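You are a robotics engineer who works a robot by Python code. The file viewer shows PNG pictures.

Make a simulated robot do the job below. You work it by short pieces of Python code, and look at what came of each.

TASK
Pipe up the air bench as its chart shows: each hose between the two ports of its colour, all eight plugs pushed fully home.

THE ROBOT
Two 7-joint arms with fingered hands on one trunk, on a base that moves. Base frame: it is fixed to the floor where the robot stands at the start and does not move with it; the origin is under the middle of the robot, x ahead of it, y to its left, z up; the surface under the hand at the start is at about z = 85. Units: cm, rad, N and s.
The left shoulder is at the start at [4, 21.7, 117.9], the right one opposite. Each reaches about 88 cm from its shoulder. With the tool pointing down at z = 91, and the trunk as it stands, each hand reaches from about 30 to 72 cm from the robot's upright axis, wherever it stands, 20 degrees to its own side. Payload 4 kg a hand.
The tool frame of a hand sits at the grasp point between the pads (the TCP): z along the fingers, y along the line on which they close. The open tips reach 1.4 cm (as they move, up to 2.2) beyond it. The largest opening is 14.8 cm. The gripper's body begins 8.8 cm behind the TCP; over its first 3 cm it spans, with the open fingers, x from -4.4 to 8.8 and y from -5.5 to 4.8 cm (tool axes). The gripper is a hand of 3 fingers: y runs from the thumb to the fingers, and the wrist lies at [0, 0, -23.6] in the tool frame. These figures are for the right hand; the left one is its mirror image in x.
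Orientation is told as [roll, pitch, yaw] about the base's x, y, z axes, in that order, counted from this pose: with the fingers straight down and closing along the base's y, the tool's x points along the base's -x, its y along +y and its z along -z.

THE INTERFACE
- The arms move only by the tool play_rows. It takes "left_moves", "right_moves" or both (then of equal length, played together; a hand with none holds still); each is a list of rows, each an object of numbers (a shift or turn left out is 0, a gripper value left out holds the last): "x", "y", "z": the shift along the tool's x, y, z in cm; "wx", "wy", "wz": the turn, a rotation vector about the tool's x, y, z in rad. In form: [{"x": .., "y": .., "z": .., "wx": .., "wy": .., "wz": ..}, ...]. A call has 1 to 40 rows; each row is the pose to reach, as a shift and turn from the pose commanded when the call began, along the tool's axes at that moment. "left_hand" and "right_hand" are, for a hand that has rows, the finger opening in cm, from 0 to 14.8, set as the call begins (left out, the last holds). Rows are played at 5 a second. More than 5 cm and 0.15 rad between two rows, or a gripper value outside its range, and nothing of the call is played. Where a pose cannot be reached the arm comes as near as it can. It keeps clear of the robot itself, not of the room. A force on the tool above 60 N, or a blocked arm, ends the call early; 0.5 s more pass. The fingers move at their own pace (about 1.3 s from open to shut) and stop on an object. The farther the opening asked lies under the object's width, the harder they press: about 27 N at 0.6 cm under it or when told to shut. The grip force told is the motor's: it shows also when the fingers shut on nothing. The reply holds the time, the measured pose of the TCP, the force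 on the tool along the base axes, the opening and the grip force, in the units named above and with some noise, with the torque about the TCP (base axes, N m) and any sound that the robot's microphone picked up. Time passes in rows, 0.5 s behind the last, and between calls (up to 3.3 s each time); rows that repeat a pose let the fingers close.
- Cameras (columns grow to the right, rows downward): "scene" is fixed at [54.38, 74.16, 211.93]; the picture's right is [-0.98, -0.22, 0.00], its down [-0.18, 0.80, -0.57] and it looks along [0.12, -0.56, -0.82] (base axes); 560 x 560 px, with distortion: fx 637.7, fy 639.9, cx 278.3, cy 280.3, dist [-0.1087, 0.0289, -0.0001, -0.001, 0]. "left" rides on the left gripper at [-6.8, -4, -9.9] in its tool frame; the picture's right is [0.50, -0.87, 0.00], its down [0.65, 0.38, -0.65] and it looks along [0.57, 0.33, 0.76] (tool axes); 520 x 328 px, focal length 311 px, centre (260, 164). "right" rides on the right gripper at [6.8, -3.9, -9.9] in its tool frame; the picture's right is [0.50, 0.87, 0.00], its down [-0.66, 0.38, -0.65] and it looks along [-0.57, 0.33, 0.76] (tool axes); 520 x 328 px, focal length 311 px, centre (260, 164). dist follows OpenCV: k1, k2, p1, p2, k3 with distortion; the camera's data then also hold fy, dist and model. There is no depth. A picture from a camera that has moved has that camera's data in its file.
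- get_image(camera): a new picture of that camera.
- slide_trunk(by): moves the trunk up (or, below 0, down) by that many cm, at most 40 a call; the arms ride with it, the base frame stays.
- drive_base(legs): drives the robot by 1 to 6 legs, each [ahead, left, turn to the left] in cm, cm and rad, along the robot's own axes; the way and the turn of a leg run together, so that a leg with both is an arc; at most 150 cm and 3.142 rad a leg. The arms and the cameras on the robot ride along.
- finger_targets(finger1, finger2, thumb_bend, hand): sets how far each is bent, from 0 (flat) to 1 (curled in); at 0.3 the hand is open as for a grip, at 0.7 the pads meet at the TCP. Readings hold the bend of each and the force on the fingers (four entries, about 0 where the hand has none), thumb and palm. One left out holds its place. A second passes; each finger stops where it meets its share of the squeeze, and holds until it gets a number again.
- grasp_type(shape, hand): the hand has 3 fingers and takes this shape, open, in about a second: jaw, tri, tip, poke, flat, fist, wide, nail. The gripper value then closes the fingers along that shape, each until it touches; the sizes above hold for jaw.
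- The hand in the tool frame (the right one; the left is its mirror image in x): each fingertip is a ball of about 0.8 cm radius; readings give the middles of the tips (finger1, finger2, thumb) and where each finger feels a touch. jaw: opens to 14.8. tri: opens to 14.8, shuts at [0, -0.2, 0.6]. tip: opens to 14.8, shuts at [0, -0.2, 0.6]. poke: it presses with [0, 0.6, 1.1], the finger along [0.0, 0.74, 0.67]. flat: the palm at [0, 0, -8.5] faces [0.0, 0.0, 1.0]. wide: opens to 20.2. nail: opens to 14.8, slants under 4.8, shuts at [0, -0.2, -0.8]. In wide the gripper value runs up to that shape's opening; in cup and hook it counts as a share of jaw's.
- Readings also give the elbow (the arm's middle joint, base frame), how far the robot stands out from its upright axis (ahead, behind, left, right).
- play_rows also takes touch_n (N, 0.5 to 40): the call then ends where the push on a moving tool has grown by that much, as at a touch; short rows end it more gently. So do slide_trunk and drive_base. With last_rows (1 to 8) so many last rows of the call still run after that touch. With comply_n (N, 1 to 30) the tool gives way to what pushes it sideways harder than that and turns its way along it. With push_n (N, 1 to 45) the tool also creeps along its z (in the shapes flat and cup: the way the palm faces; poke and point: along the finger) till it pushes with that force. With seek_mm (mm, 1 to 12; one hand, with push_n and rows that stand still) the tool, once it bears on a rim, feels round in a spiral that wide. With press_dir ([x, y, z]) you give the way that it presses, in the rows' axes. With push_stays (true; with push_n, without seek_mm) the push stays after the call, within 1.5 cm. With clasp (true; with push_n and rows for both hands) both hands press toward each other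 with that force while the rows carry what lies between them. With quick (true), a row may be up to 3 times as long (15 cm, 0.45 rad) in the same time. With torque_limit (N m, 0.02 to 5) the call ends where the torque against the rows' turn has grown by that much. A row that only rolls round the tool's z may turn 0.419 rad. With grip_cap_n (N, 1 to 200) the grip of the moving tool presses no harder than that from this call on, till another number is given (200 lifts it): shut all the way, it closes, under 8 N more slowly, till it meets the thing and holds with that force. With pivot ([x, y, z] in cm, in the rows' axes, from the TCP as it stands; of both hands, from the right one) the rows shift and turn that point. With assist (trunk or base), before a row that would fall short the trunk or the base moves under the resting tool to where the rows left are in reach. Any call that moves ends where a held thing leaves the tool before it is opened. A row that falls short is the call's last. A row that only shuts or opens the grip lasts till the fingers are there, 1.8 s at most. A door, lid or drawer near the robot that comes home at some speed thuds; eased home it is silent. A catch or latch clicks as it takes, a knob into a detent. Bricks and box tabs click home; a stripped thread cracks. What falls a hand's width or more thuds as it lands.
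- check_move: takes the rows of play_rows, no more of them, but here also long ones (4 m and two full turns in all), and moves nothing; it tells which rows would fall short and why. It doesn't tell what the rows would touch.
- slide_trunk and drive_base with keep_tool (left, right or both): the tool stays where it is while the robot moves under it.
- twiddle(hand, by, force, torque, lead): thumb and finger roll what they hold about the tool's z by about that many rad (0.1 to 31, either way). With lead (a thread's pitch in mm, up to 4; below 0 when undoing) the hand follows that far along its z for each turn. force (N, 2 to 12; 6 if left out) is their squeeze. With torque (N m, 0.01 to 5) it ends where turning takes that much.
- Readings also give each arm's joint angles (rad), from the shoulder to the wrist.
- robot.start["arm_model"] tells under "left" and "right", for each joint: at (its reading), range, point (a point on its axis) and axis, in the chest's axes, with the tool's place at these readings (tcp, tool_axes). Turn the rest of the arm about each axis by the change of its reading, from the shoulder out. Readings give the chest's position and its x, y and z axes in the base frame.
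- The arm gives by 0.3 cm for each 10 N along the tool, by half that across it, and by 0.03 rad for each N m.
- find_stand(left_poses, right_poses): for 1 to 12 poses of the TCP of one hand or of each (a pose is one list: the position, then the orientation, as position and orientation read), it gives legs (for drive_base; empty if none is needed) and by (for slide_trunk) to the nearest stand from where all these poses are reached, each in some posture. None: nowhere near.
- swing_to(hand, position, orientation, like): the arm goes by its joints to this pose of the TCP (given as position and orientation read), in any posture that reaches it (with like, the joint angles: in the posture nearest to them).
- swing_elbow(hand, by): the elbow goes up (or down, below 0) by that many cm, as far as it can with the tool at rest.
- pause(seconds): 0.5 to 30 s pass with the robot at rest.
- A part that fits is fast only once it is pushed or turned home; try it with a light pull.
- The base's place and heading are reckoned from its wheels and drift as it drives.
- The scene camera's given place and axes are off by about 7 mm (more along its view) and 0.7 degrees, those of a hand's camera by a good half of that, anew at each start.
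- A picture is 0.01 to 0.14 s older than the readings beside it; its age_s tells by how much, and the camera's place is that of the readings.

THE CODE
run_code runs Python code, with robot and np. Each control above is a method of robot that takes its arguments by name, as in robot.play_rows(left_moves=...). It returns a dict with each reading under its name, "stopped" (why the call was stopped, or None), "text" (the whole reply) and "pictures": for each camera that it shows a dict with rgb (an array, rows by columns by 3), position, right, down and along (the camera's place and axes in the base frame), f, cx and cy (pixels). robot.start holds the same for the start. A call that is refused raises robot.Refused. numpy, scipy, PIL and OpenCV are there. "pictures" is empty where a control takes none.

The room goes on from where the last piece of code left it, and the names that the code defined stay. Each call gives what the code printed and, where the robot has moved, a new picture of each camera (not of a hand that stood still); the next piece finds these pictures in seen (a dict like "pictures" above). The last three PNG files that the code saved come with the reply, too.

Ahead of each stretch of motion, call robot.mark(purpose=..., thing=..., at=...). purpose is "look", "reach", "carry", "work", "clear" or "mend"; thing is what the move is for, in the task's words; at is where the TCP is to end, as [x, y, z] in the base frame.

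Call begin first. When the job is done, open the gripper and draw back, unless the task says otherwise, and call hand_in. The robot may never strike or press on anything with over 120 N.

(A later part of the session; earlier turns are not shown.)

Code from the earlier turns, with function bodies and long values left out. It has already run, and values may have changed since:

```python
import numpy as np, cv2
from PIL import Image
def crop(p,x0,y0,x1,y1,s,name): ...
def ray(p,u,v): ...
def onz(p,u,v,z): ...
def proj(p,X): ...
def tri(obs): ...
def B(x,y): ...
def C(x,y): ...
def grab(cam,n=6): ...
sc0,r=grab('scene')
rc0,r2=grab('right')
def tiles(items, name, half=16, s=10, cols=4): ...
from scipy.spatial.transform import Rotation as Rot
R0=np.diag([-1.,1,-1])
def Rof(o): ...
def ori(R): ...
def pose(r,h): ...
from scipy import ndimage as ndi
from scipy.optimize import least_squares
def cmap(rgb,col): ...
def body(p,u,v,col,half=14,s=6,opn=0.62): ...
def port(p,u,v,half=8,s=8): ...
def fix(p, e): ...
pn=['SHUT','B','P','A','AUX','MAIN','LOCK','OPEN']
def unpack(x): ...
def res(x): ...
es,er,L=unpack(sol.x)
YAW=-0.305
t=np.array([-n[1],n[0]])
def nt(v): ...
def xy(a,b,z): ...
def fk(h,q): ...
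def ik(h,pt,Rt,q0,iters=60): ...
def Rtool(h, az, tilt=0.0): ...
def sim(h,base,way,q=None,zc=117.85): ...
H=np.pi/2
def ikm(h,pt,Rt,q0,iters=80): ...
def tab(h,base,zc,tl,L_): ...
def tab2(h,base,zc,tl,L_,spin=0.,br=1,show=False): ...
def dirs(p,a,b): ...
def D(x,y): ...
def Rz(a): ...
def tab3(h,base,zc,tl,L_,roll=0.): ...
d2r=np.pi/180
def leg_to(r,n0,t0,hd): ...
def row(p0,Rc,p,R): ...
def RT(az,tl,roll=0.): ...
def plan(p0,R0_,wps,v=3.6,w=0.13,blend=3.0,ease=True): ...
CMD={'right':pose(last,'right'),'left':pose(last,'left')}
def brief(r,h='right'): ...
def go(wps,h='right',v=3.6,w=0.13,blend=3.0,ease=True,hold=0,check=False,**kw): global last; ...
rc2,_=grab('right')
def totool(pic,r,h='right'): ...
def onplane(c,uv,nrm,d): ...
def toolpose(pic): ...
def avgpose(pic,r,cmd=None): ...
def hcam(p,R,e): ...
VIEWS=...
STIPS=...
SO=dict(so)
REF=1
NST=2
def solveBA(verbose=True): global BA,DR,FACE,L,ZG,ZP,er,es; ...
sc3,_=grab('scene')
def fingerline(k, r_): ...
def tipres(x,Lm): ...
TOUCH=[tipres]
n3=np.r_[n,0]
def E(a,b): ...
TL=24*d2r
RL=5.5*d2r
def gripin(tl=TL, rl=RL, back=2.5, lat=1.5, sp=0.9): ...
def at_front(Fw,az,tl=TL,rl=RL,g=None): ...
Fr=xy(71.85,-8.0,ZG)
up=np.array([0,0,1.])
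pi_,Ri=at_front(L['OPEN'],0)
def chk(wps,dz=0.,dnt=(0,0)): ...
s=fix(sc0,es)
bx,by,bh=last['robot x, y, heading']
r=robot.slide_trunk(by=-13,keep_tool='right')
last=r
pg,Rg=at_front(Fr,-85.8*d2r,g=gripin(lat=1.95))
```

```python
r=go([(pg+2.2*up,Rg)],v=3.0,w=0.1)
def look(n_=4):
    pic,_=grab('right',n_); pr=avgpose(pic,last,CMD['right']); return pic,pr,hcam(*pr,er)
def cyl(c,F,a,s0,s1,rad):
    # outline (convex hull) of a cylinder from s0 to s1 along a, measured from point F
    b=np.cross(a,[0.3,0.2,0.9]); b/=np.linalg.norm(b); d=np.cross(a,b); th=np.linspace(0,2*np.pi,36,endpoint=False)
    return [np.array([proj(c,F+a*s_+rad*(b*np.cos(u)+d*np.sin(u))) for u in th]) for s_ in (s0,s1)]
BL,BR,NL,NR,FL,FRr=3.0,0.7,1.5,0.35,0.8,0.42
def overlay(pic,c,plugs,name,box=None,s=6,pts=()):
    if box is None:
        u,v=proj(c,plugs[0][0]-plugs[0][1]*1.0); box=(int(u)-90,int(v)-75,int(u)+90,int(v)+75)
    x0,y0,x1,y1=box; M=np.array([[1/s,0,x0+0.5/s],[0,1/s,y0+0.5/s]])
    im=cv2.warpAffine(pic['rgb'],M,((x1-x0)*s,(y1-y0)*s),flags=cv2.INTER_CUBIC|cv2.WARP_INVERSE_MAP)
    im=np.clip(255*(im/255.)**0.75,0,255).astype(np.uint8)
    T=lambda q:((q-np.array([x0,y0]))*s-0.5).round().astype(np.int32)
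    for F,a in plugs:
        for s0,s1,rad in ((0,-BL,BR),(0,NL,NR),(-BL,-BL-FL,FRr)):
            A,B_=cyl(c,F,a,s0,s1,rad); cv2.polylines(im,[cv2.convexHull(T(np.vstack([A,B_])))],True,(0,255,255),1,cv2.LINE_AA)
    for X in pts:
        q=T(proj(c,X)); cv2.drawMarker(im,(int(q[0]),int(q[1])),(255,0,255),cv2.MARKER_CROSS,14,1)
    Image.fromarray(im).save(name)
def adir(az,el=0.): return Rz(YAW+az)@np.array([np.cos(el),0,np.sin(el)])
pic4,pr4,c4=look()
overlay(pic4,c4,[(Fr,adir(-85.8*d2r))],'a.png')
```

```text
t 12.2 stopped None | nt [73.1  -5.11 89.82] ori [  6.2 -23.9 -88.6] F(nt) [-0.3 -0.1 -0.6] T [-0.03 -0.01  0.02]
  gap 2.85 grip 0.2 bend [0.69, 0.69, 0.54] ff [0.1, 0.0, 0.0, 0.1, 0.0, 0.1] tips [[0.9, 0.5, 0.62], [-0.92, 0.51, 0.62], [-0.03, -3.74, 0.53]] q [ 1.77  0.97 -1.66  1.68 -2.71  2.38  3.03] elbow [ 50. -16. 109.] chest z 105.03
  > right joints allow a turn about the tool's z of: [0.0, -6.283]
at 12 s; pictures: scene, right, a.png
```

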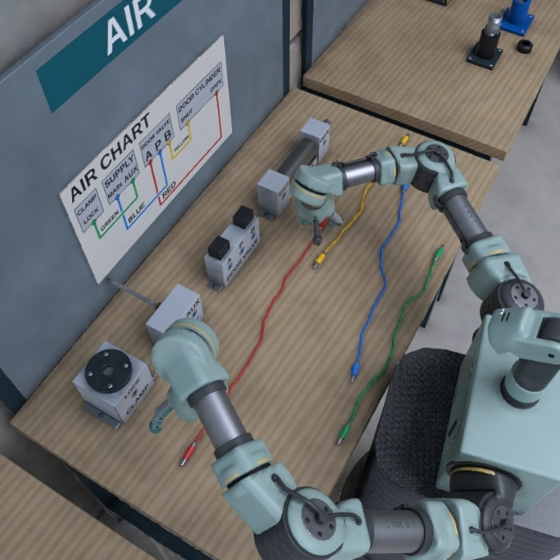

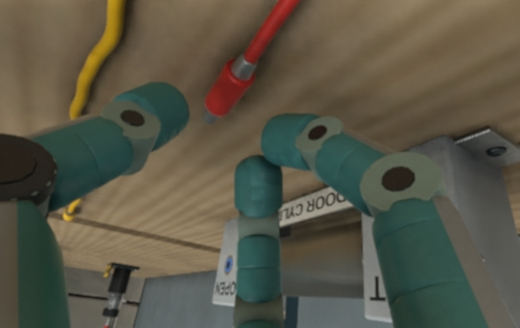

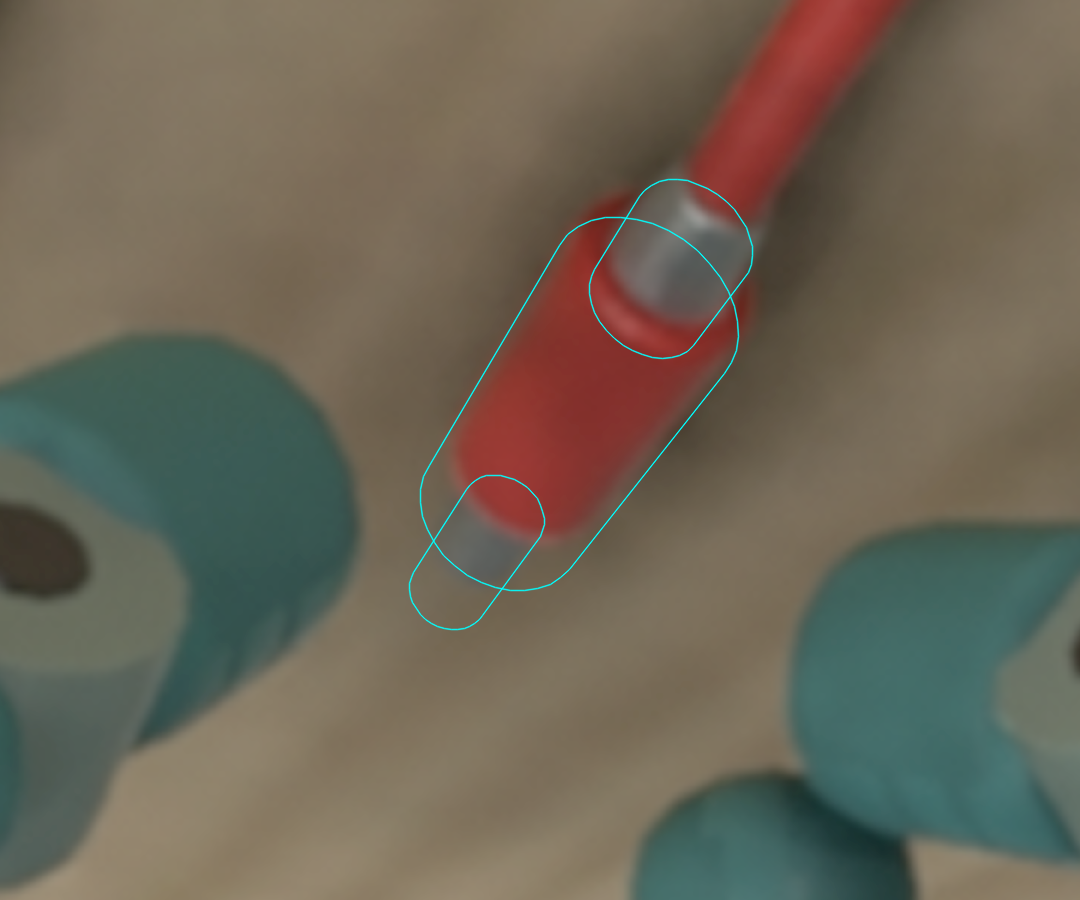

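```python
def chroma(im,col):
    im=im.astype(float); r,g,b=[im[...,i] for i in range(3)]; s_=r+g+b+25
    return {'red':(r-g)/s_,'green':(g-r)/s_,'blue':(b-r)/s_,'yellow':(np.minimum(r,1.25*g)-b)/s_}[col]
def zoom(pic,box,s):
    x0,y0,x1,y1=box; M=np.array([[1/s,0,x0+0.5/s],[0,1/s,y0+0.5/s]])
    return cv2.warpAffine(pic['rgb'],M,((x1-x0)*s,(y1-y0)*s),flags=cv2.INTER_CUBIC|cv2.WARP_INVERSE_MAP,borderMode=cv2.BORDER_REPLICATE)
def outline(pic,c,F,a,col,s=4,N=70):
    u,v=proj(c,F-a*BL/2); dist=(F-c['position'])@c['along']; h=int(c['f']*3.0/dist)+4; box=(int(u)-h,int(v)-h,int(u)+h,int(v)+h)
    m=chroma(zoom(pic,box,s),col); bg=np.median(m); mk=m>bg+0.5*(np.percentile(m,98)-bg)
    dt=ndi.distance_transform_edt(mk); rr=2*s*max(1,c['f']/dist/25)*0.6
    mk2=(ndi.distance_transform_edt(dt<rr)<=rr)&mk
    lab,k=ndi.label(mk2); iy,ix=np.unravel_index(np.argmax(dt*np.exp(-((np.indices(dt.shape)-h*s)**2).sum(0)/(2*(h*s*0.6)**2))),dt.shape); mk=lab==lab[iy,ix]
    cn=max(cv2.findContours(mk.astype(np.uint8),cv2.RETR_EXTERNAL,cv2.CHAIN_APPROX_NONE)[0],key=len); hull=cv2.convexHull(cn)
    q=np.array([p_[0] for p_ in cn if cv2.pointPolygonTest(hull,(float(p_[0][0]),float(p_[0][1])),True)<0.35*s],float)
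    q=q[np.linspace(0,len(q)-1,N).astype(int)]; ctr=q.mean(0); q+=0.5*(q-ctr)/np.linalg.norm(q-ctr,axis=1)[:,None]
    return (q+0.5)/s+np.array(box[:2])
def projN(c,X):
    X=X-c['position']; z=X@c['along']; return np.c_[c['cx']+c['f']*(X@c['right'])/z,c['cy']+c['f']*(X@c['down'])/z]
TH=np.linspace(0,2*np.pi,48,endpoint=False); DIRS=np.c_[np.cos(np.linspace(0,2*np.pi,360,endpoint=False)),np.sin(np.linspace(0,2*np.pi,360,endpoint=False))]
def bodypts(F,a,bl,br,ch=0.1):
    b=np.cross(a,[0.3,0.2,0.9]); b/=np.linalg.norm(b); d=np.cross(a,b); ring=np.outer(np.cos(TH),b)+np.outer(np.sin(TH),d)
    return np.vstack([F+a*s_+rad*ring for s_,rad in ((0,br-ch),(-ch,br),(-bl+ch,br),(-bl,br-ch))])
def sdist(c,X,q):
    uv=projN(c,X); h=cv2.convexHull(uv.astype(np.float32),returnPoints=False)[:,0]; H=uv[h]; e=np.roll(H,-1,0)-H; ok=np.linalg.norm(e,axis=1)>1e-6; H,e=H[ok],e[ok]
    nr=np.c_[e[:,1],-e[:,0]]/np.linalg.norm(e,axis=1)[:,None]; nr*=np.sign(((H-uv.mean(0))*nr).sum(1))[:,None]
    return (q@nr.T-(H*nr).sum(1)).max(1)
a_=adir(-85.8*d2r); c0=hcam(*VIEWS[0]['pose'],er); c2=hcam(*VIEWS[2]['pose'],er)
vs=[(rc0,c0),(rc2,c2),(pic4,c4)]; qs=[outline(p_,c_,Fr,a_,'red') for p_,c_ in vs]
def f(x):
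    X=bodypts(xy(*x[:3]),adir(x[3]),x[4],x[5]); return np.concatenate([sdist(c_,X,q) for (p_,c_),q in list(zip(vs,qs))[1:]])
so_=least_squares(f,[71.85,-8,ZG,-85.8*d2r,3,.7],loss='soft_l1',f_scale=0.4); x=so_.x; print(x,x[3]/d2r,np.abs(so_.fun).mean())
BL,BR=x[4],x[5]; F1=xy(*x[:3]); a1=adir(x[3])
ims=[]
for (p_,c_),q in zip(vs,qs):
    u,v=proj(c_,F1-a1*1.2); h=int(c_['f']*3.3/((F1-c_['position'])@c_['along']))
    overlay(p_,c_,[(F1,a1)],'t.png',box=(int(u)-h,int(v)-h,int(u)+h,int(v)+h),s=max(2,280//h)); ims.append(Image.open('t.png').resize((560,560)))
def hcat(ims,name):
    o=Image.new('RGB',(sum(i.width for i in ims),max(i.height for i in ims))); x=0
    for i in ims: o.paste(i,(x,0)); x+=i.width
    o.save(name)
import os; os.remove('t.png'); hcat(ims,'a.png')
o4=port(pic4,229,265,half=12); print('OPEN',o4,proj(c4,L['OPEN']))
```

```text
[72.052 -8.223 86.005 -1.51   2.954  0.677] -86.52937075689297 0.4070938948595737
OPEN [228.849 263.594] [227.674 266.051]
at 12 s; pictures: a.png
```

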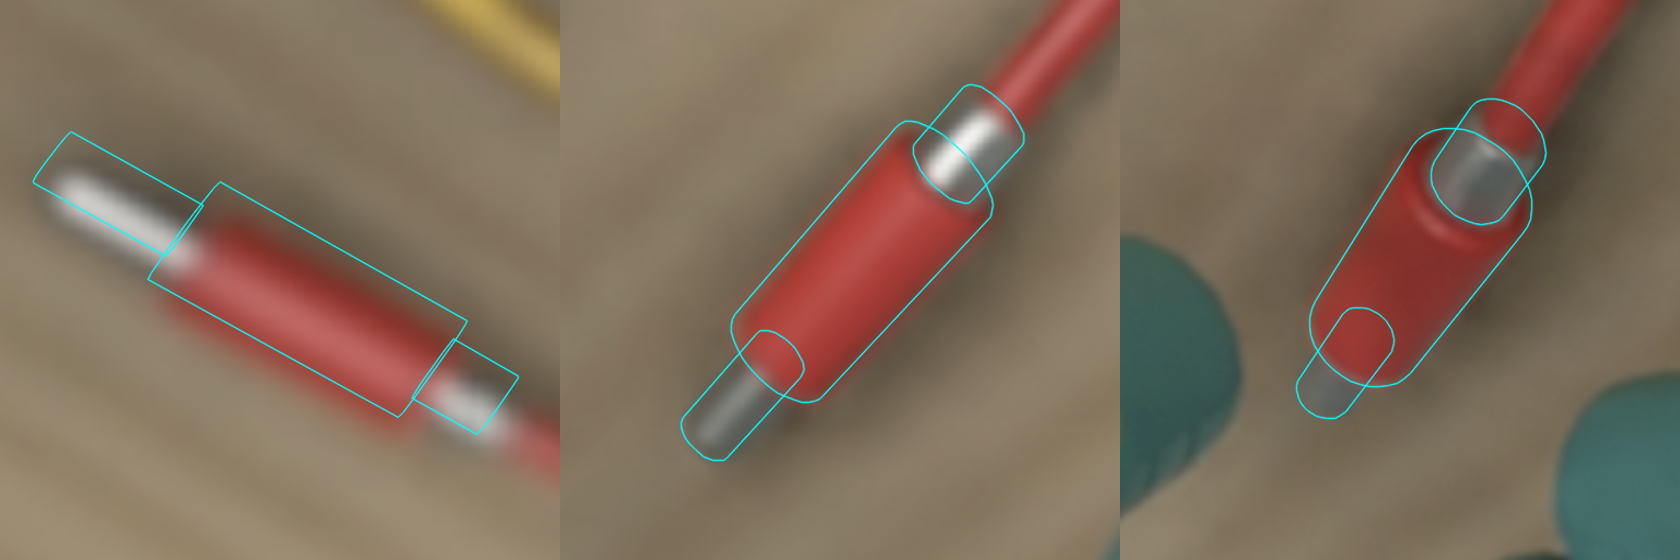

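```python
PAZ={'redR':-86*d2r}
VIEWS[2]['obs'].pop('redR',None); VIEWS[2]['outl']={'redR':qs[1]}
VIEWS.append(dict(pose=pr4,stand=1,obs={'OPEN':o4},outl={'redR':qs[2]}))
CEN=[]  # (view-independent extra terms)
def solveBA(verbose=True):
    global es,er,L,DR,BA,ZP,ZG,FACE,BL,BR,VC
    gn_=sorted({k for v in VIEWS for k in list(v['obs'])+list(v.get('outl',{})) if k not in pn}|{k for k in SO if k not in pn}); an=sorted({k for v in VIEWS for k in v.get('outl',{})})
    nv=len(VIEWS); i_dr=20; i_p=i_dr+3*NST; i_g=i_p+len(pn); i_a=i_g+2*len(gn_); i_v=i_a+len(an)
    def unp(x):
        Lm={}; a=YAW+x[15]; nn=np.array([np.cos(a),np.sin(a)]); tt=np.array([-nn[1],nn[0]])
        for i,k in enumerate(pn): Lm[k]=np.r_[x[14]*nn+x[i_p+i]*tt,x[12]]
        for i,k in enumerate(gn_): Lm[k]=np.r_[x[i_g+2*i:i_g+2*i+2],x[13]]
        return Lm
    def dr(x,st,p,R=None):
        d=x[i_dr+3*st:i_dr+3*st+3]; c0=np.array([70.,0,0]); Q=Rz(d[2]); p=Q@(p-c0)+c0+np.r_[d[:2],0]
        return p if R is None else (p,Q@R)
    cache={}
    def vres(x,j,Lm):
        v=VIEWS[j]; e=x[i_v+6*j:i_v+6*j+6]; ks=list(v['obs'])+list(v.get('outl',{}))
        key=np.concatenate([e,x[6:12],x[17:20],x[i_dr+3*v['stand']:i_dr+3*v['stand']+3]]+[Lm[k] for k in ks]+[[x[i_a+an.index(k)]] for k in v.get('outl',{})]).tobytes()
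        if (j,key) in cache: return cache[(j,key)]
        o=[e/np.array([.045,.045,.045,.002,.002,.002])]
        p,R=dr(x,v['stand'],v['pose'][0]+e[:3],Rot.from_rotvec(e[3:]).as_matrix()@v['pose'][1]); c=hcam(p,R,x[6:12]); c['f']=c['f']*(1+x[17])
        for k,uv in v['obs'].items(): o.append((proj(c,Lm[k])-uv)/(0.4 if k in pn else 0.7))
        for k,q in v.get('outl',{}).items():
            a=adir(x[i_a+an.index(k)]); d=sdist(c,bodypts(Lm[k]+a*x[18]/2,a,x[18],x[19]),q); o.append(d/np.sqrt(np.sqrt(1+(d/0.7)**2))/1.2)
        cache[(j,key)]=(np.concatenate(o),c); return cache[(j,key)]
    def f(x):
        Lm=unp(x); s=fix(sc0,x[:6]); o=[x[:6]/np.array([.7,.7,1.2,.012,.012,.012]),x[6:12]/np.array([.45,.45,.45,.007,.007,.007]),[(x[16]-0.5)/0.4,x[17]/FSIG,(x[18]-2.9)/.3,(x[19]-.68)/.1]]
        for st in range(NST): o.append(x[i_dr+3*st:i_dr+3*st+3]/(np.array([1.,1.,.012]) if st!=REF else 1e-3))
        for st,X,uv in STIPS: o.append((proj(s,dr(x,st,X+np.array([0,0,x[16]])))-uv)/0.8)
        for k,uv in SO.items(): o.append((proj(s,Lm[k])-uv)/0.35)
        for j in range(nv): o.append(vres(x,j,Lm)[0])
        for fn in TOUCH: o.append(fn(x,Lm))
        return np.concatenate(o)
    x0=np.r_[es,er,ZP,ZG,FACE[0],FACE[1],0.6,0,BL,BR,np.zeros(3*NST),[L[k][:2]@t for k in pn],np.concatenate([L[k][:2] for k in gn_]),[PAZ[k] for k in an],np.zeros(6*nv)]
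    BA=least_squares(f,x0,x_scale='jac',max_nfev=25); x=BA.x; es,er=x[:6],x[6:12]; L.update(unp(x)); DR=x[i_dr:i_p].reshape(-1,3); ZP,ZG=x[12],x[13]; FACE=(x[14],x[15]); BL,BR=x[18:20]
    PAZ.update({k:x[i_a+i] for i,k in enumerate(an)}); VC=[vres(x,j,L)[1] for j in range(nv)]
    sd=np.sqrt(np.diag(np.linalg.pinv(BA.jac.T@BA.jac)))
    if verbose:
        print('cost',round(BA.cost,1),'n',len(BA.fun)-len(x),'maxres',np.abs(BA.fun).max().round(1),'\nes',es,'\ner',er,'+-',sd[6:12],'\nzport,zplug,face,dyaw,tipoff,df,BL,BR',x[12:20],'+-',sd[12:20],'\ndrift',DR.tolist(),'\nview shifts',x[i_v:].reshape(-1,6)[-4:])
        print({k:nt(L[k]).round(2).tolist() for k in pn+gn_},{k:round(v/d2r,1) for k,v in PAZ.items()})
FSIG=1e-3; solveBA()
FSIG=0.02; solveBA()
```

```text
cost 26.5 n 213 maxres 2.1 
es [ 0.323 -0.13   0.136 -0.019 -0.009  0.004] 
er [ 0.074 -0.221  0.654  0.005 -0.001  0.002] +- [0.048 0.088 0.1   0.002 0.003 0.002] 
zport,zplug,face,dyaw,tipoff,df,BL,BR [90.69  86.205 83.218 -0.001  0.524 -0.     2.875  0.655] +- [0.132 0.132 0.092 0.003 0.109 0.001 0.052 0.01 ] 
drift [[-0.08403880020733406, 0.06057087350180019, -0.0025460082868448393], [6.696918876330283e-07, 3.4819399469211113e-07, -4.5023024198420976e-05]] 
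view shifts [[ 0.008 -0.019 -0.011 -0.    -0.    -0.002]
 [-0.018 -0.016 -0.004  0.     0.    -0.001]
 [ 0.011  0.046 -0.023  0.001  0.     0.001]
 [-0.012 -0.04   0.051 -0.001  0.     0.   ]]
{'SHUT': [83.21, -6.17, 90.69], 'B': [83.22, 8.62, 90.69], 'P': [83.23, 13.77, 90.69], 'A': [83.23, 18.96, 90.69], 'AUX': [83.24, 33.75, 90.69], 'MAIN': [83.24, 39.75, 90.69], 'LOCK': [83.25, 55.73, 90.69], 'OPEN': [83.2, -28.0, 90.69], 'blueL': [46.77, 25.98, 86.21], 'blueR': [59.01, -28.94, 86.21], 'greenL': [42.38, 39.84, 86.21], 'greenR': [42.69, -12.98, 86.21], 'redL': [67.62, 59.51, 86.21], 'redR': [71.86, -6.56, 86.21], 'yellowL': [67.35, 3.61, 86.21], 'yellowR': [65.98, -44.67, 86.21]} {'redR': np.float64(-86.4)}
cost 26.2 n 213 maxres 2.2 
es [ 0.298 -0.105  0.071 -0.019 -0.009  0.004] 
er [ 0.067 -0.221  0.698  0.005 -0.001  0.002] +- [0.048 0.087 0.115 0.002 0.003 0.002] 
zport,zplug,face,dyaw,tipoff,df,BL,BR [90.682 86.2   83.224 -0.     0.511 -0.002  2.872  0.655] +- [0.132 0.132 0.092 0.003 0.11  0.003 0.051 0.01 ] 
drift [[-0.08392339914858342, 0.06931480164010978, -0.00223458897811815], [6.249379420652129e-07, 2.569305087090258e-07, -4.5209849044858055e-05]] 
view shifts [[ 0.011 -0.018 -0.015 -0.    -0.    -0.002]
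 [-0.015 -0.012 -0.005  0.     0.    -0.001]
 [ 0.011  0.041 -0.02   0.001  0.     0.001]
 [-0.014 -0.039  0.051 -0.001  0.     0.   ]]
{'SHUT': [83.22, -6.18, 90.68], 'B': [83.23, 8.62, 90.68], 'P': [83.23, 13.77, 90.68], 'A': [83.23, 18.97, 90.68], 'AUX': [83.23, 33.77, 90.68], 'MAIN': [83.23, 39.77, 90.68], 'LOCK': [83.23, 55.76, 90.68], 'OPEN': [83.22, -28.02, 90.68], 'blueL': [46.74, 25.98, 86.2], 'blueR': [59.01, -28.98, 86.2], 'greenL': [42.34, 39.85, 86.2], 'greenR': [42.68, -13.01, 86.2], 'redL': [67.59, 59.54, 86.2], 'redR': [71.86, -6.56, 86.2], 'yellowL': [67.34, 3.6, 86.2], 'yellowR': [65.99, -44.71, 86.2]} {'redR': np.float64(-86.4)}
at 12 s; pictures: none, as the robot has not moved
```

```python
FSIG=1e-3
def gripin(tl=TL,rl=RL,back=2.35,lat=1.45,sp=0.9):
    Rp=Rot.from_euler('x',rl).as_matrix()@Rtool('right',0,tl)
    mid=Rp@np.array([0,0.5,0.62]); rear=Rp@np.array([sp,0.5,0.62])
    return Rp.T@np.array([mid[0]+back,mid[1]-lat,rear[2]-0.145])
def play(pl,h='right',**kw):
    global last
    p0,Rc=CMD[h]; r=robot.play_rows(**{h+'_moves':[row(p0,Rc,a,b) for a,b in pl]},**kw); last=r
    CMD[h]=pl[-1] if (r['stopped'] is None and not any(k in kw for k in ('push_n','comply_n'))) else pose(r,h)
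    brief(r,h); return r
def tipsw(r):
    p,R=pose(r,'right'); return np.array([nt(p+R@np.array(a)) for a in r['right_fingertips']])
az=PAZ['redR']; Fr=L['redR']+adir(az)*BL/2
pg,Rg=at_front(Fr,-85.8*d2r,g=gripin(lat=1.72)); print(nt(pg))
pl=plan(*CMD['right'],[(pg+1.6*up,Rg),(pg+0.4*up,Rg)],v=0.5,blend=0.3,ease=False)+[(pg+z*up,Rg) for z in np.arange(0.3,-0.55,-0.1)]
r=play(pl,touch_n=2.0); print(tipsw(r))
```

```text
[72.925 -5.313 87.225]
t 15.6 stopped stopped in row 14 (right hand): the force on the tool changed by as much as was asked; the commanded pose now lies on the row's line, as far along as the tool got | nt [72.96 -5.12 86.9 ] ori [  6.2 -23.9 -88.6] F(nt) [-0.2  0.2 -0.6] T [-0.01  0.02  0.03]
  gap 2.85 grip 0.0 bend [0.69, 0.69, 0.54] ff [0.0, 0.0, 0.0, 0.1, 0.0, 0.0] tips [[0.9, 0.5, 0.62], [-0.92, 0.51, 0.62], [-0.03, -3.74, 0.53]] q [ 1.64  0.98 -1.55  1.69 -2.8   2.39  3.03] elbow [ 50. -16. 106.] chest z 105.03
  > right joints allow a turn about the tool's z of: [0.0, -6.283]
  > stopped in row 14 (right hand): the force on the tool changed by as much as was asked; the commanded pose now lies on the row's line, as far along as the tool got
[[73.513 -4.507 86.021]
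 [73.564 -6.17  86.759]
 [69.314 -5.61  86.062]]
at 16 s; pictures: scene, right
```

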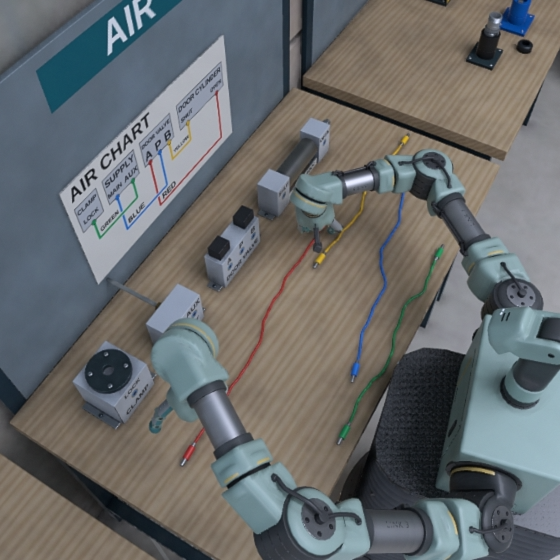

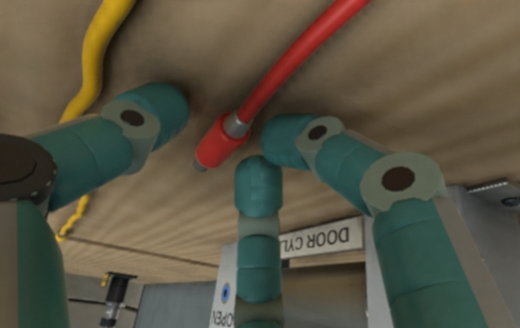

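```python
pic5,_=grab('right',4); pr5=avgpose(pic5,last); c5=hcam(*pr5,er); print(nt(toolpose(pic5)[0]))
q5=outline(pic5,c5,Fr,adir(az),'red'); o5=port(pic5,226,292,half=13)
VIEWS.append(dict(pose=pr5,stand=1,obs={'OPEN':o5},outl={'redR':q5}))
ztip=(pr5[0]+pr5[1]@np.array([0.9,0.5,0.62]))[2]; print('ztip',ztip)
solveBA()
TOUCH=[tipres,lambda x,Lm:np.array([(x[13]-x[19]-(ztip-0.05-0.8))/0.08])]
solveBA()
az=PAZ['redR']; Fr=L['redR']+adir(az)*BL/2
overlay(pic5,VC[-1],[(Fr,adir(az))],'a.png')
def rel(F,a,p,R,tips):
    l=np.cross(up,a); l/=np.linalg.norm(l); u_=np.cross(a,l)
    return np.array([[(X-F)@a,(X-F)@l,(X-F)@u_] for X in [p+R@np.array(tp) for tp in tips]])
print('tips rel. to body front (fwd,left,up)\n',rel(Fr,adir(az),*pr5,last['right_fingertips']))
```

```text
[73.157 -4.933 86.96 ]
ztip 86.05151391350489
cost 36.2 n 285 maxres 2.2 
es [ 0.396 -0.187 -0.026 -0.02  -0.01   0.005] 
er [ 0.067 -0.216  0.675  0.006 -0.001  0.002] +- [0.047 0.087 0.1   0.002 0.003 0.002] 
zport,zplug,face,dyaw,tipoff,df,BL,BR [90.645 86.07  83.25  -0.001  0.507 -0.     2.916  0.664] +- [0.121 0.117 0.08  0.003 0.109 0.001 0.047 0.009] 
drift [[-0.11591635612926081, 0.05999927815657733, -0.0030556498081884043], [8.420685621607776e-07, 4.1049938941932153e-07, -5.236830793655294e-05]] 
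view shifts [[-0.014 -0.017 -0.002  0.    -0.001 -0.001]
 [ 0.026  0.049 -0.024  0.001 -0.     0.001]
 [ 0.023  0.015  0.01  -0.001 -0.    -0.   ]
 [-0.052 -0.061  0.044  0.002  0.001  0.001]]
{'SHUT': [83.24, -6.18, 90.65], 'B': [83.26, 8.63, 90.65], 'P': [83.26, 13.78, 90.65], 'A': [83.27, 18.98, 90.65], 'AUX': [83.28, 33.78, 90.65], 'MAIN': [83.29, 39.79, 90.65], 'LOCK': [83.3, 55.79, 90.65], 'OPEN': [83.22, -28.0, 90.65], 'blueL': [46.77, 26.0, 86.07], 'blueR': [59.02, -29.0, 86.07], 'greenL': [42.38, 39.89, 86.07], 'greenR': [42.67, -13.01, 86.07], 'redL': [67.68, 59.59, 86.07], 'redR': [71.92, -6.59, 86.07], 'yellowL': [67.39, 3.6, 86.07], 'yellowR': [65.99, -44.74, 86.07]} {'redR': np.float64(-86.4)}
cost 37.2 n 286 maxres 2.2 
es [ 0.412 -0.136 -0.013 -0.02  -0.01   0.005] 
er [ 0.078 -0.292  0.754  0.006 -0.002  0.002] +- [0.046 0.069 0.082 0.002 0.003 0.002] 
zport,zplug,face,dyaw,tipoff,df,BL,BR [90.526 85.932 83.277 -0.001  0.421 -0.     2.917  0.667] +- [0.088 0.066 0.078 0.003 0.09  0.001 0.047 0.008] 
drift [[-0.13568555711157854, 0.05226755374914618, -0.0034492482852981864], [9.116061633795569e-07, 3.465520591279673e-07, -4.858236195253433e-05]] 
view shifts [[-0.015 -0.019 -0.001  0.    -0.001 -0.002]
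 [ 0.029  0.038 -0.018  0.001 -0.     0.001]
 [ 0.023  0.022 -0.001 -0.001 -0.    -0.   ]
 [-0.053 -0.053  0.028  0.002  0.001  0.001]]
{'SHUT': [83.27, -6.23, 90.53], 'B': [83.29, 8.58, 90.53], 'P': [83.3, 13.73, 90.53], 'A': [83.3, 18.94, 90.53], 'AUX': [83.32, 33.75, 90.53], 'MAIN': [83.33, 39.77, 90.53], 'LOCK': [83.36, 55.77, 90.53], 'OPEN': [83.24, -28.09, 90.53], 'blueL': [46.79, 25.99, 85.93], 'blueR': [59.01, -29.06, 85.93], 'greenL': [42.4, 39.89, 85.93], 'greenR': [42.66, -13.05, 85.93], 'redL': [67.73, 59.58, 85.93], 'redR': [71.93, -6.65, 85.93], 'yellowL': [67.41, 3.56, 85.93], 'yellowR': [65.99, -44.82, 85.93]} {'redR': np.float64(-86.4)}
tips rel. to body front (fwd,left,up)
 [[-3.583  1.812  0.12 ]
 [-1.92   1.76   0.856]
 [-2.744 -2.447  0.161]]
at 16 s; pictures: a.png
```

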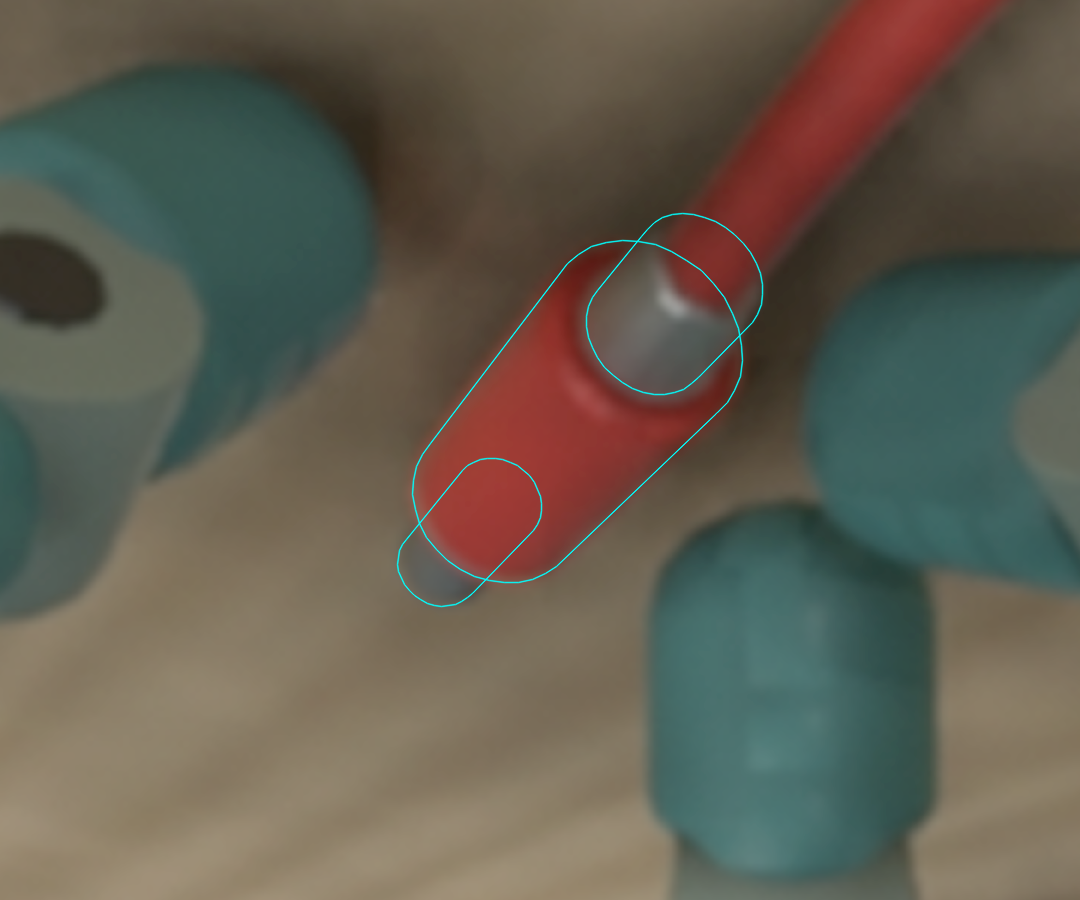

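```python
print('poses',[nt(toolpose(p_)[0]) for p_ in (last['pictures'].get('right',pic5),seen['right'],pic5)],nt(pose(last,'right')[0]))
a_=adir(az); l_=np.cross(up,a_)
p0,Rc=CMD['right']
r=play([(p0+0.35*a_-0.15*l_+0.04*up,Rc)])
r=robot.finger_targets(hand='right',finger1=0.70,finger2=0.70,thumb_bend=0.70); last=r; brief(r)
pic6,_=grab('right',4); crop(pic6,130,50,350,230,5,'a.png')
```

```text
poses [array([73.157, -4.933, 86.96 ]), array([73.157, -4.933, 86.96 ]), array([73.157, -4.933, 86.96 ])] [72.964 -5.116 86.9  ]
t 16.2 stopped None | nt [72.98 -5.55 87.12] ori [  6.2 -23.7 -88.6] F(nt) [-0.5  0.4 -1.2] T [-0.   -0.02  0.03]
  gap 2.85 grip 0.0 bend [0.69, 0.69, 0.54] ff [0.0, 0.0, 0.0, 0.0, 0.1, 0.1] tips [[0.9, 0.5, 0.62], [-0.92, 0.51, 0.62], [-0.03, -3.74, 0.53]] q [ 1.64  1.   -1.55  1.7  -2.8   2.39  3.02] elbow [ 50. -16. 106.] chest z 105.03
  > right joints allow a turn about the tool's z of: [0.0, -6.283]
t 17.6 stopped None | nt [72.92 -5.5  87.28] ori [  6.5 -23.8 -88.5] F(nt) [-1.3  1.9 12.8] T [-0.04  0.08  0.02]
  gap 0.0 grip 10.6 bend [0.68, 0.68, 0.73] ff [6.1, 0.0, 0.1, 0.0, 15.6, 0.0] tips [[0.65, 0.83, 0.66], [-0.97, 0.56, 0.68], [0.07, -0.25, 0.28]] q [ 1.64  1.   -1.55  1.7  -2.8   2.39  3.02] elbow [ 50. -16. 107.] chest z 105.16
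  > right_mean force: [-0.19, 0.16, 2.16]
  > right_touch: [[0.5, 0.44, 0.92], -, [0.25, -0.25, 0.95]]
at 19 s; pictures: scene, right, a.png
```

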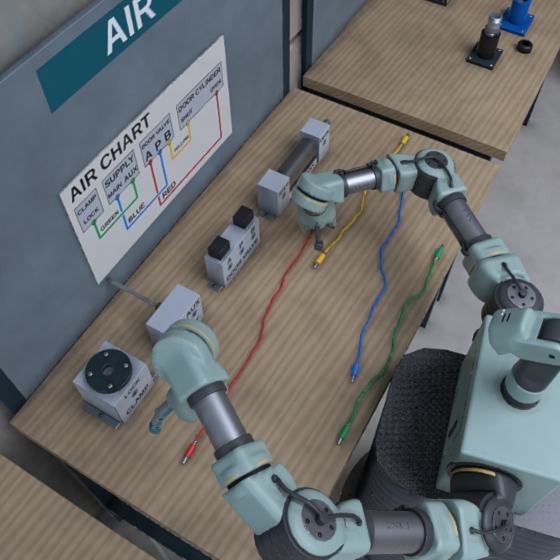

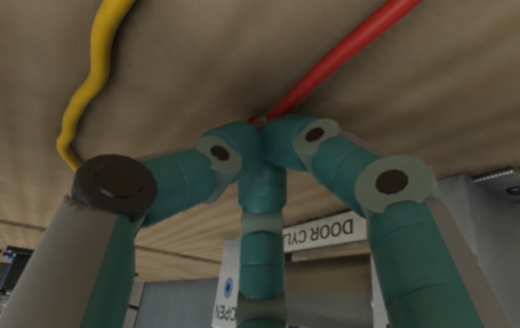

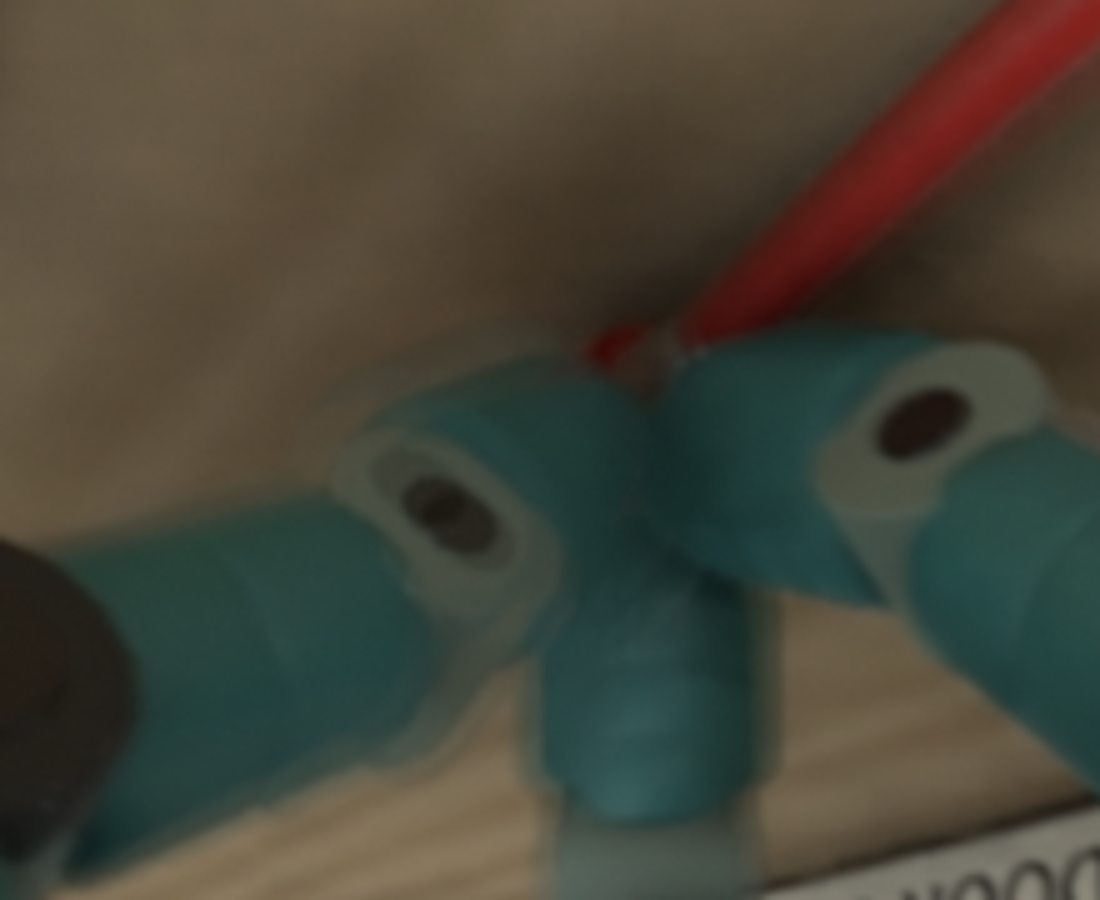

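```python
pic6,rr=grab('right',4); sc6,_=grab('scene',4)
im=Image.fromarray(np.clip(255*(zoom(pic6,(170,70,350,220),6)/255.)**0.6,0,255).astype(np.uint8)); im.save('a.png')
crop(sc6,280,180,370,270,10,'b.png')
print(nt(toolpose(pic6)[0])); print(rel(Fr,adir(az),*pose(last,'right'),last['right_fingertips']))
print(last['text'])
```

```text
[72.958 -5.401 87.248]
[[-2.881  1.965  0.571]
 [-1.389  1.645  1.18 ]
 [-2.494  0.834  1.039]]
time_s: 17.6
left_position: [76.14, 37.27, 109.91]
left_orientation: [0.001, 0.0, -0.107]
left_wrist_force: [0.0, -0.1, 0.3]
left_mean force: [-0.06, -0.08, -0.14]
left_wrist_torque: [0.02, 0.02, -0.01]
left_finger_gap: 14.81
left_grasp_force: 0.1
left_shape: jaw
left_bend: [0.3, 0.3, 0.3]
left_finger forces: [0.1, 0.0, 0.0, 0.0, 0.0, 0.1]
left_fingertips: [[-7.08, 4.11, 0.61], [7.12, 4.1, 0.63], [0.02, -8.24, 0.64]]
left_joint angles: [2.288, 0.485, -1.92, 1.269, -1.768, 2.217, -1.627]
left_elbow: [56.02, 55.5, 126.82]
right_position: [67.9, -27.14, 87.28]
right_orientation: [0.113, -0.416, -1.849]
right_wrist_force: [-0.7, 2.2, 12.8]
right_mean force: [-0.19, 0.16, 2.16]
right_wrist_torque: [-0.01, 0.09, 0.02]
right_finger_gap: 0.0
right_grasp_force: 10.6
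right_shape: fingers
right_bend: [0.68, 0.68, 0.73]
right_finger forces: [6.1, 0.0, 0.1, 0.0, 15.6, 0.0]
right_fingertips: [[0.65, 0.83, 0.66], [-0.97, 0.56, 0.68], [0.07, -0.25, 0.28]]
right_touch: [[0.5, 0.44, 0.92], -, [0.25, -0.25, 0.95]]
right_joint angles: [1.644, 0.995, -1.553, 1.695, -2.798, 2.393, 3.019]
right_elbow: [42.83, -30.56, 106.83]
trunk travel left (down, up): [-22.1, 28.5]
robot x, y, heading: [22.38, 23.01, -0.106]
stands out: [61.6, 27.6, 44.0, 57.5]
chest position: [22.64, 22.78, 105.16]
chest axes: [[0.9944, -0.106, -0.0041], [0.106, 0.9944, 0.0003], [0.004, -0.0007, 1.0]]
at 19 s; pictures: a.png, b.png
```

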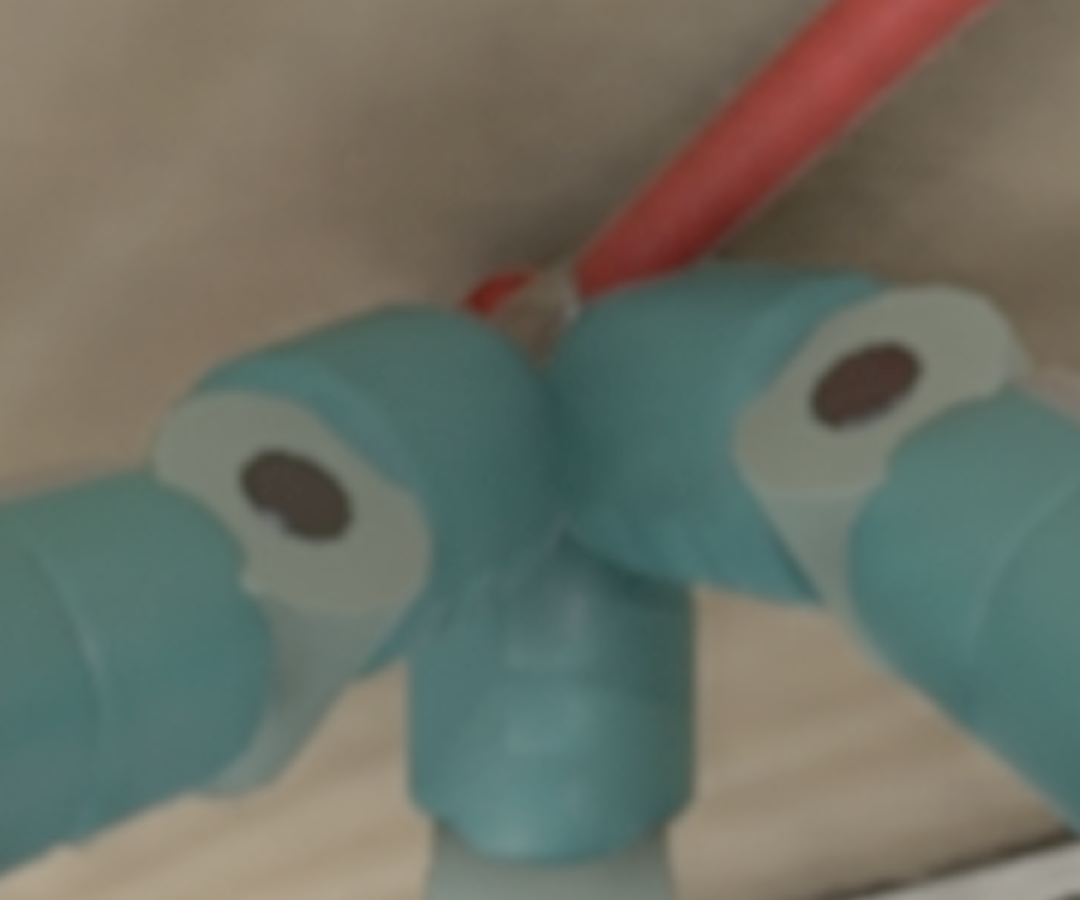

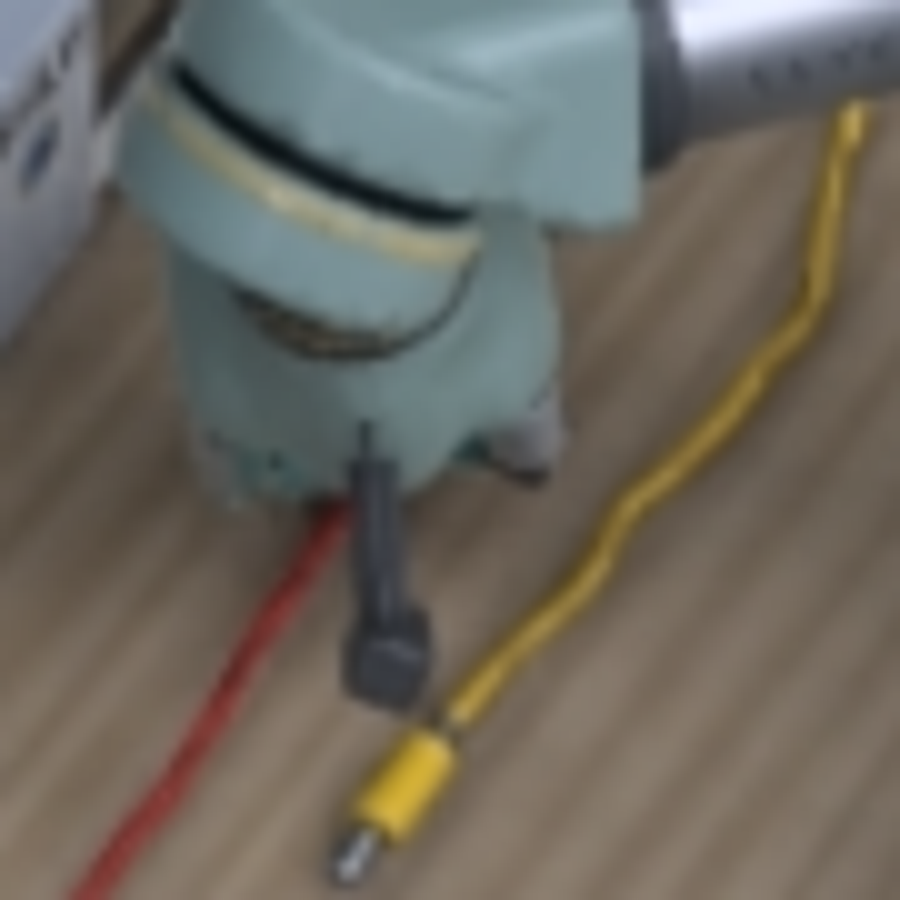

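```python
def RP(az,tl,fwd_alpha,h='right'):
    # tool orientation: the plug points along tool angle fwd_alpha (right hand), tilt tl about the pinch line
    a=fwd_alpha if h=='right' else np.pi-fwd_alpha
    Rb=R0@Rz(np.pi-a)
    return Rz(az)@Rot.from_euler('y',-tl).as_matrix()@Rb
print(RP(0,0,150*d2r)@np.array([np.cos(150*d2r),np.sin(150*d2r),0]))
def tab4(h,base,zc,tl,L_,al,br,show=False):
    o=[]; sg=1 if h=='left' else -1
    for nm,P_,az in L_:
        Rb=Rz(-base[2]); pt=Rb@(np.array(P_)-np.array([base[0],base[1],zc]))-np.array([.5,0,0]); Rt=Rb@RP(az,tl,al,h)
        q7=(1.7 if br>0 else -0.3)+sg*(az-base[2])*0.9+(np.pi-al%(2*np.pi))
        q,e,m=ikm(h,pt,Rt,np.array([1.4,0.5,-1.35,1.3,-2.4 if br>0 else 1.9,1.8*br,q7]),40)
        o.append(f'{nm}:{m:.2f}'+(f'(!{e:.1f})' if e>0.1 else '')+(str(q.round(1)) if show else ''))
    print(h,base,zc,round(tl/d2r),round(al/d2r),br,' '.join(o))
LR=[('redR',(71.9,-6.2,86.5),-86*d2r),('OPEN',(81,-28,91),0),('yelL',(67.4,3.2,86.5),H),('B',(81,8.6,91),0),('yelR',(66,-35,86.5),-H),('SHUT',(81,-6.2,91),0),('redL',(68,36,86.5),H),('A',(81,19,91),0),('blueR',(59,-28.4,86.5),-74*d2r),('P',(81,13.7,91),0)]
for zc in (105,118):
    for tl in (20,32): tab4('right',(14.5,28,0.2),zc,tl*d2r,LR,150*d2r,-1)
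    for tl in (30,45): tab4('right',(14.5,28,0.2),zc,tl*d2r,LR,270*d2r,1)
LA=[('redR',(71.9,-6.2,86.5),-86*d2r),('OPEN',(81,-28,91),0),('yelR',(66,-44,86.5),-H),('SHUT',(81,-6.2,91),0),('blueR',(59,-28.4,86.5),-74*d2r),('P',(81,13.7,91),0),('greenR',(42.7,-12.5,86.5),-H),('AUX',(81,33.7,91),0)]
for b in ((14,-13,-0.3),(14,-18,-0.2)): tab4('left',b,110,32*d2r,LA,150*d2r,1)
```

```text
[1. 0. 0.]
right (14.5, 28, 0.2) 105 20 150 -1 redR:0.66 OPEN:0.72 yelL:0.48 B:0.92 yelR:0.77 SHUT:0.92 redL:0.75 A:0.93 blueR:0.68 P:0.92
right (14.5, 28, 0.2) 105 32 150 -1 redR:0.58 OPEN:1.05 yelL:0.42 B:0.76 yelR:0.73 SHUT:0.85 redL:0.84 A:0.82 blueR:0.52 P:0.78
right (14.5, 28, 0.2) 105 30 270 1 redR:0.45 OPEN:0.83 yelL:0.82 B:0.54 yelR:0.23 SHUT:0.60 redL:0.85 A:0.60 blueR:0.19 P:0.58
right (14.5, 28, 0.2) 105 45 270 1 redR:0.28 OPEN:0.92 yelL:0.91 B:0.30 yelR:0.04 SHUT:0.40 redL:0.79 A:0.32 blueR:0.00(!4.3) P:0.30
right (14.5, 28, 0.2) 118 20 150 -1 redR:0.88 OPEN:0.76 yelL:0.78 B:0.96 yelR:1.16 SHUT:1.06 redL:0.82 A:1.00 blueR:0.72 P:0.98
right (14.5, 28, 0.2) 118 32 150 -1 redR:0.75 OPEN:1.04 yelL:0.61 B:0.77 yelR:1.11 SHUT:0.86 redL:0.91 A:0.83 blueR:0.59 P:0.78
right (14.5, 28, 0.2) 118 30 270 1 redR:0.43 OPEN:0.93 yelL:0.88 B:0.46 yelR:0.39 SHUT:0.53 redL:0.80 A:0.47 blueR:0.17 P:0.45
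right (14.5, 28, 0.2) 118 45 270 1 redR:0.31 OPEN:1.07 yelL:1.02 B:0.01 yelR:0.17 SHUT:0.18 redL:0.89 A:0.07 blueR:0.00(!2.1) P:0.03
left (14, -13, -0.3) 110 32 150 1 redR:0.79 OPEN:0.09 yelR:0.48 SHUT:0.16 blueR:0.45 P:0.39 greenR:0.00(!4.6) AUX:0.75
left (14, -18, -0.2) 110 32 150 1 redR:0.89 OPEN:0.12 yelR:0.49 SHUT:0.22 blueR:0.43 P:0.50 greenR:0.00(!3.9) AUX:0.82
at 19 s; pictures: none, as the robot has not moved
```

```python
def RV(az,tl): return Rz(YAW)@RP(az,tl,270*d2r)
TL=32*d2r
p0,Rc=CMD['right']
robot.mark(purpose='mend',thing='red hose, right plug',at=list(xy(72.3,-5.5,86.8)))
W=[(p0+3.5*up,Rc),(xy(70.5,-4.5,96),RV(-86*d2r,TL))]
go(W,check=True,blend=1.5)
r=go(W,blend=1.5)
r=robot.grasp_type(shape='wide',hand='right'); last=r; brief(r); print(tipsw(r))
picw,_=grab('right',3)
r=robot.finger_targets(hand='right',finger1=0.62,finger2=0.62); last=r; brief(r)
pic7,pr7,c7=look()
```

```text
16 every row is in reach
right fingertips at the last pose, as now bent (base frame): [[65.1, -25.4, 95.2], [66.6, -25.6, 95.1], [65.7, -26.3, 96.0]]
t 20.3 stopped stopped in row 3 (right hand): the held thing left the tool; the commanded pose is now the measured one | nt [72.92 -5.51 87.66] ori [  6.  -23.9 -88.2] F(nt) [ 0.1  0.4 -0.4] T [ 0.01 -0.01  0.01]
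  gap 0.02 grip 0.1 bend [0.69, 0.7, 0.7] ff [0.0, 0.1, 0.0, 0.1, 0.0, 0.0] tips [[0.82, 0.38, 0.59], [-0.72, 0.35, 0.61], [-0.05, -0.92, 0.7]] q [ 1.66  0.99 -1.56  1.69 -2.8   2.41  3.  ] elbow [ 50. -16. 107.] chest z 105.15
  > right joints allow a turn about the tool's z of: [0.0, -6.283]
  > stopped in row 3 (right hand): the held thing left the tool; the commanded pose is now the measured one
t 21.2 stopped None | nt [72.95 -5.54 87.91] ori [  6.9 -23.1 -88.9] F(nt) [ 0.2 -0.   1.7] T [ 0.19 -0.09 -0.03]
  gap 16.11 grip 0.2 bend [0.1, 0.08, 0.34] ff [2.0, 0.1, 0.0, 0.1, 0.0, 0.0] tips [[9.01, 5.51, -0.72], [-9.35, 5.37, -1.01], [-0.07, -10.11, -0.69]] q [ 1.65  1.   -1.54  1.7  -2.79  2.4   3.01] elbow [ 50. -16. 107.] chest z 105.05
  > right_touch: [[9.49, 5.4, -0.17], -, -]
[[ 78.159   3.391  85.632]
 [ 78.317 -13.385  93.099]
 [ 62.838  -6.01   87.455]]
t 23.0 stopped None | nt [73.03 -5.38 87.94] ori [  6.7 -23.1 -88.4] F(nt) [0.5 1.1 4.3] T [ 0.45 -0.23  0.06]
  gap 17.2 grip 2.2 bend [0.07, 0.54, 0.0] ff [4.4, 0.0, 0.1, 0.1, 0.1, 0.0] tips [[9.26, 5.36, -0.77], [-3.01, 1.66, 1.09], [-0.01, -10.89, -1.49]] q [ 1.65  1.   -1.54  1.7  -2.79  2.4   3.01] elbow [ 50. -16. 107.] chest z 105.02
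  > right_mean force: [0.45, 0.79, 2.72]
  > right_touch: [[9.43, 5.34, -0.21], -, -]
at 23 s; pictures: scene, right
```

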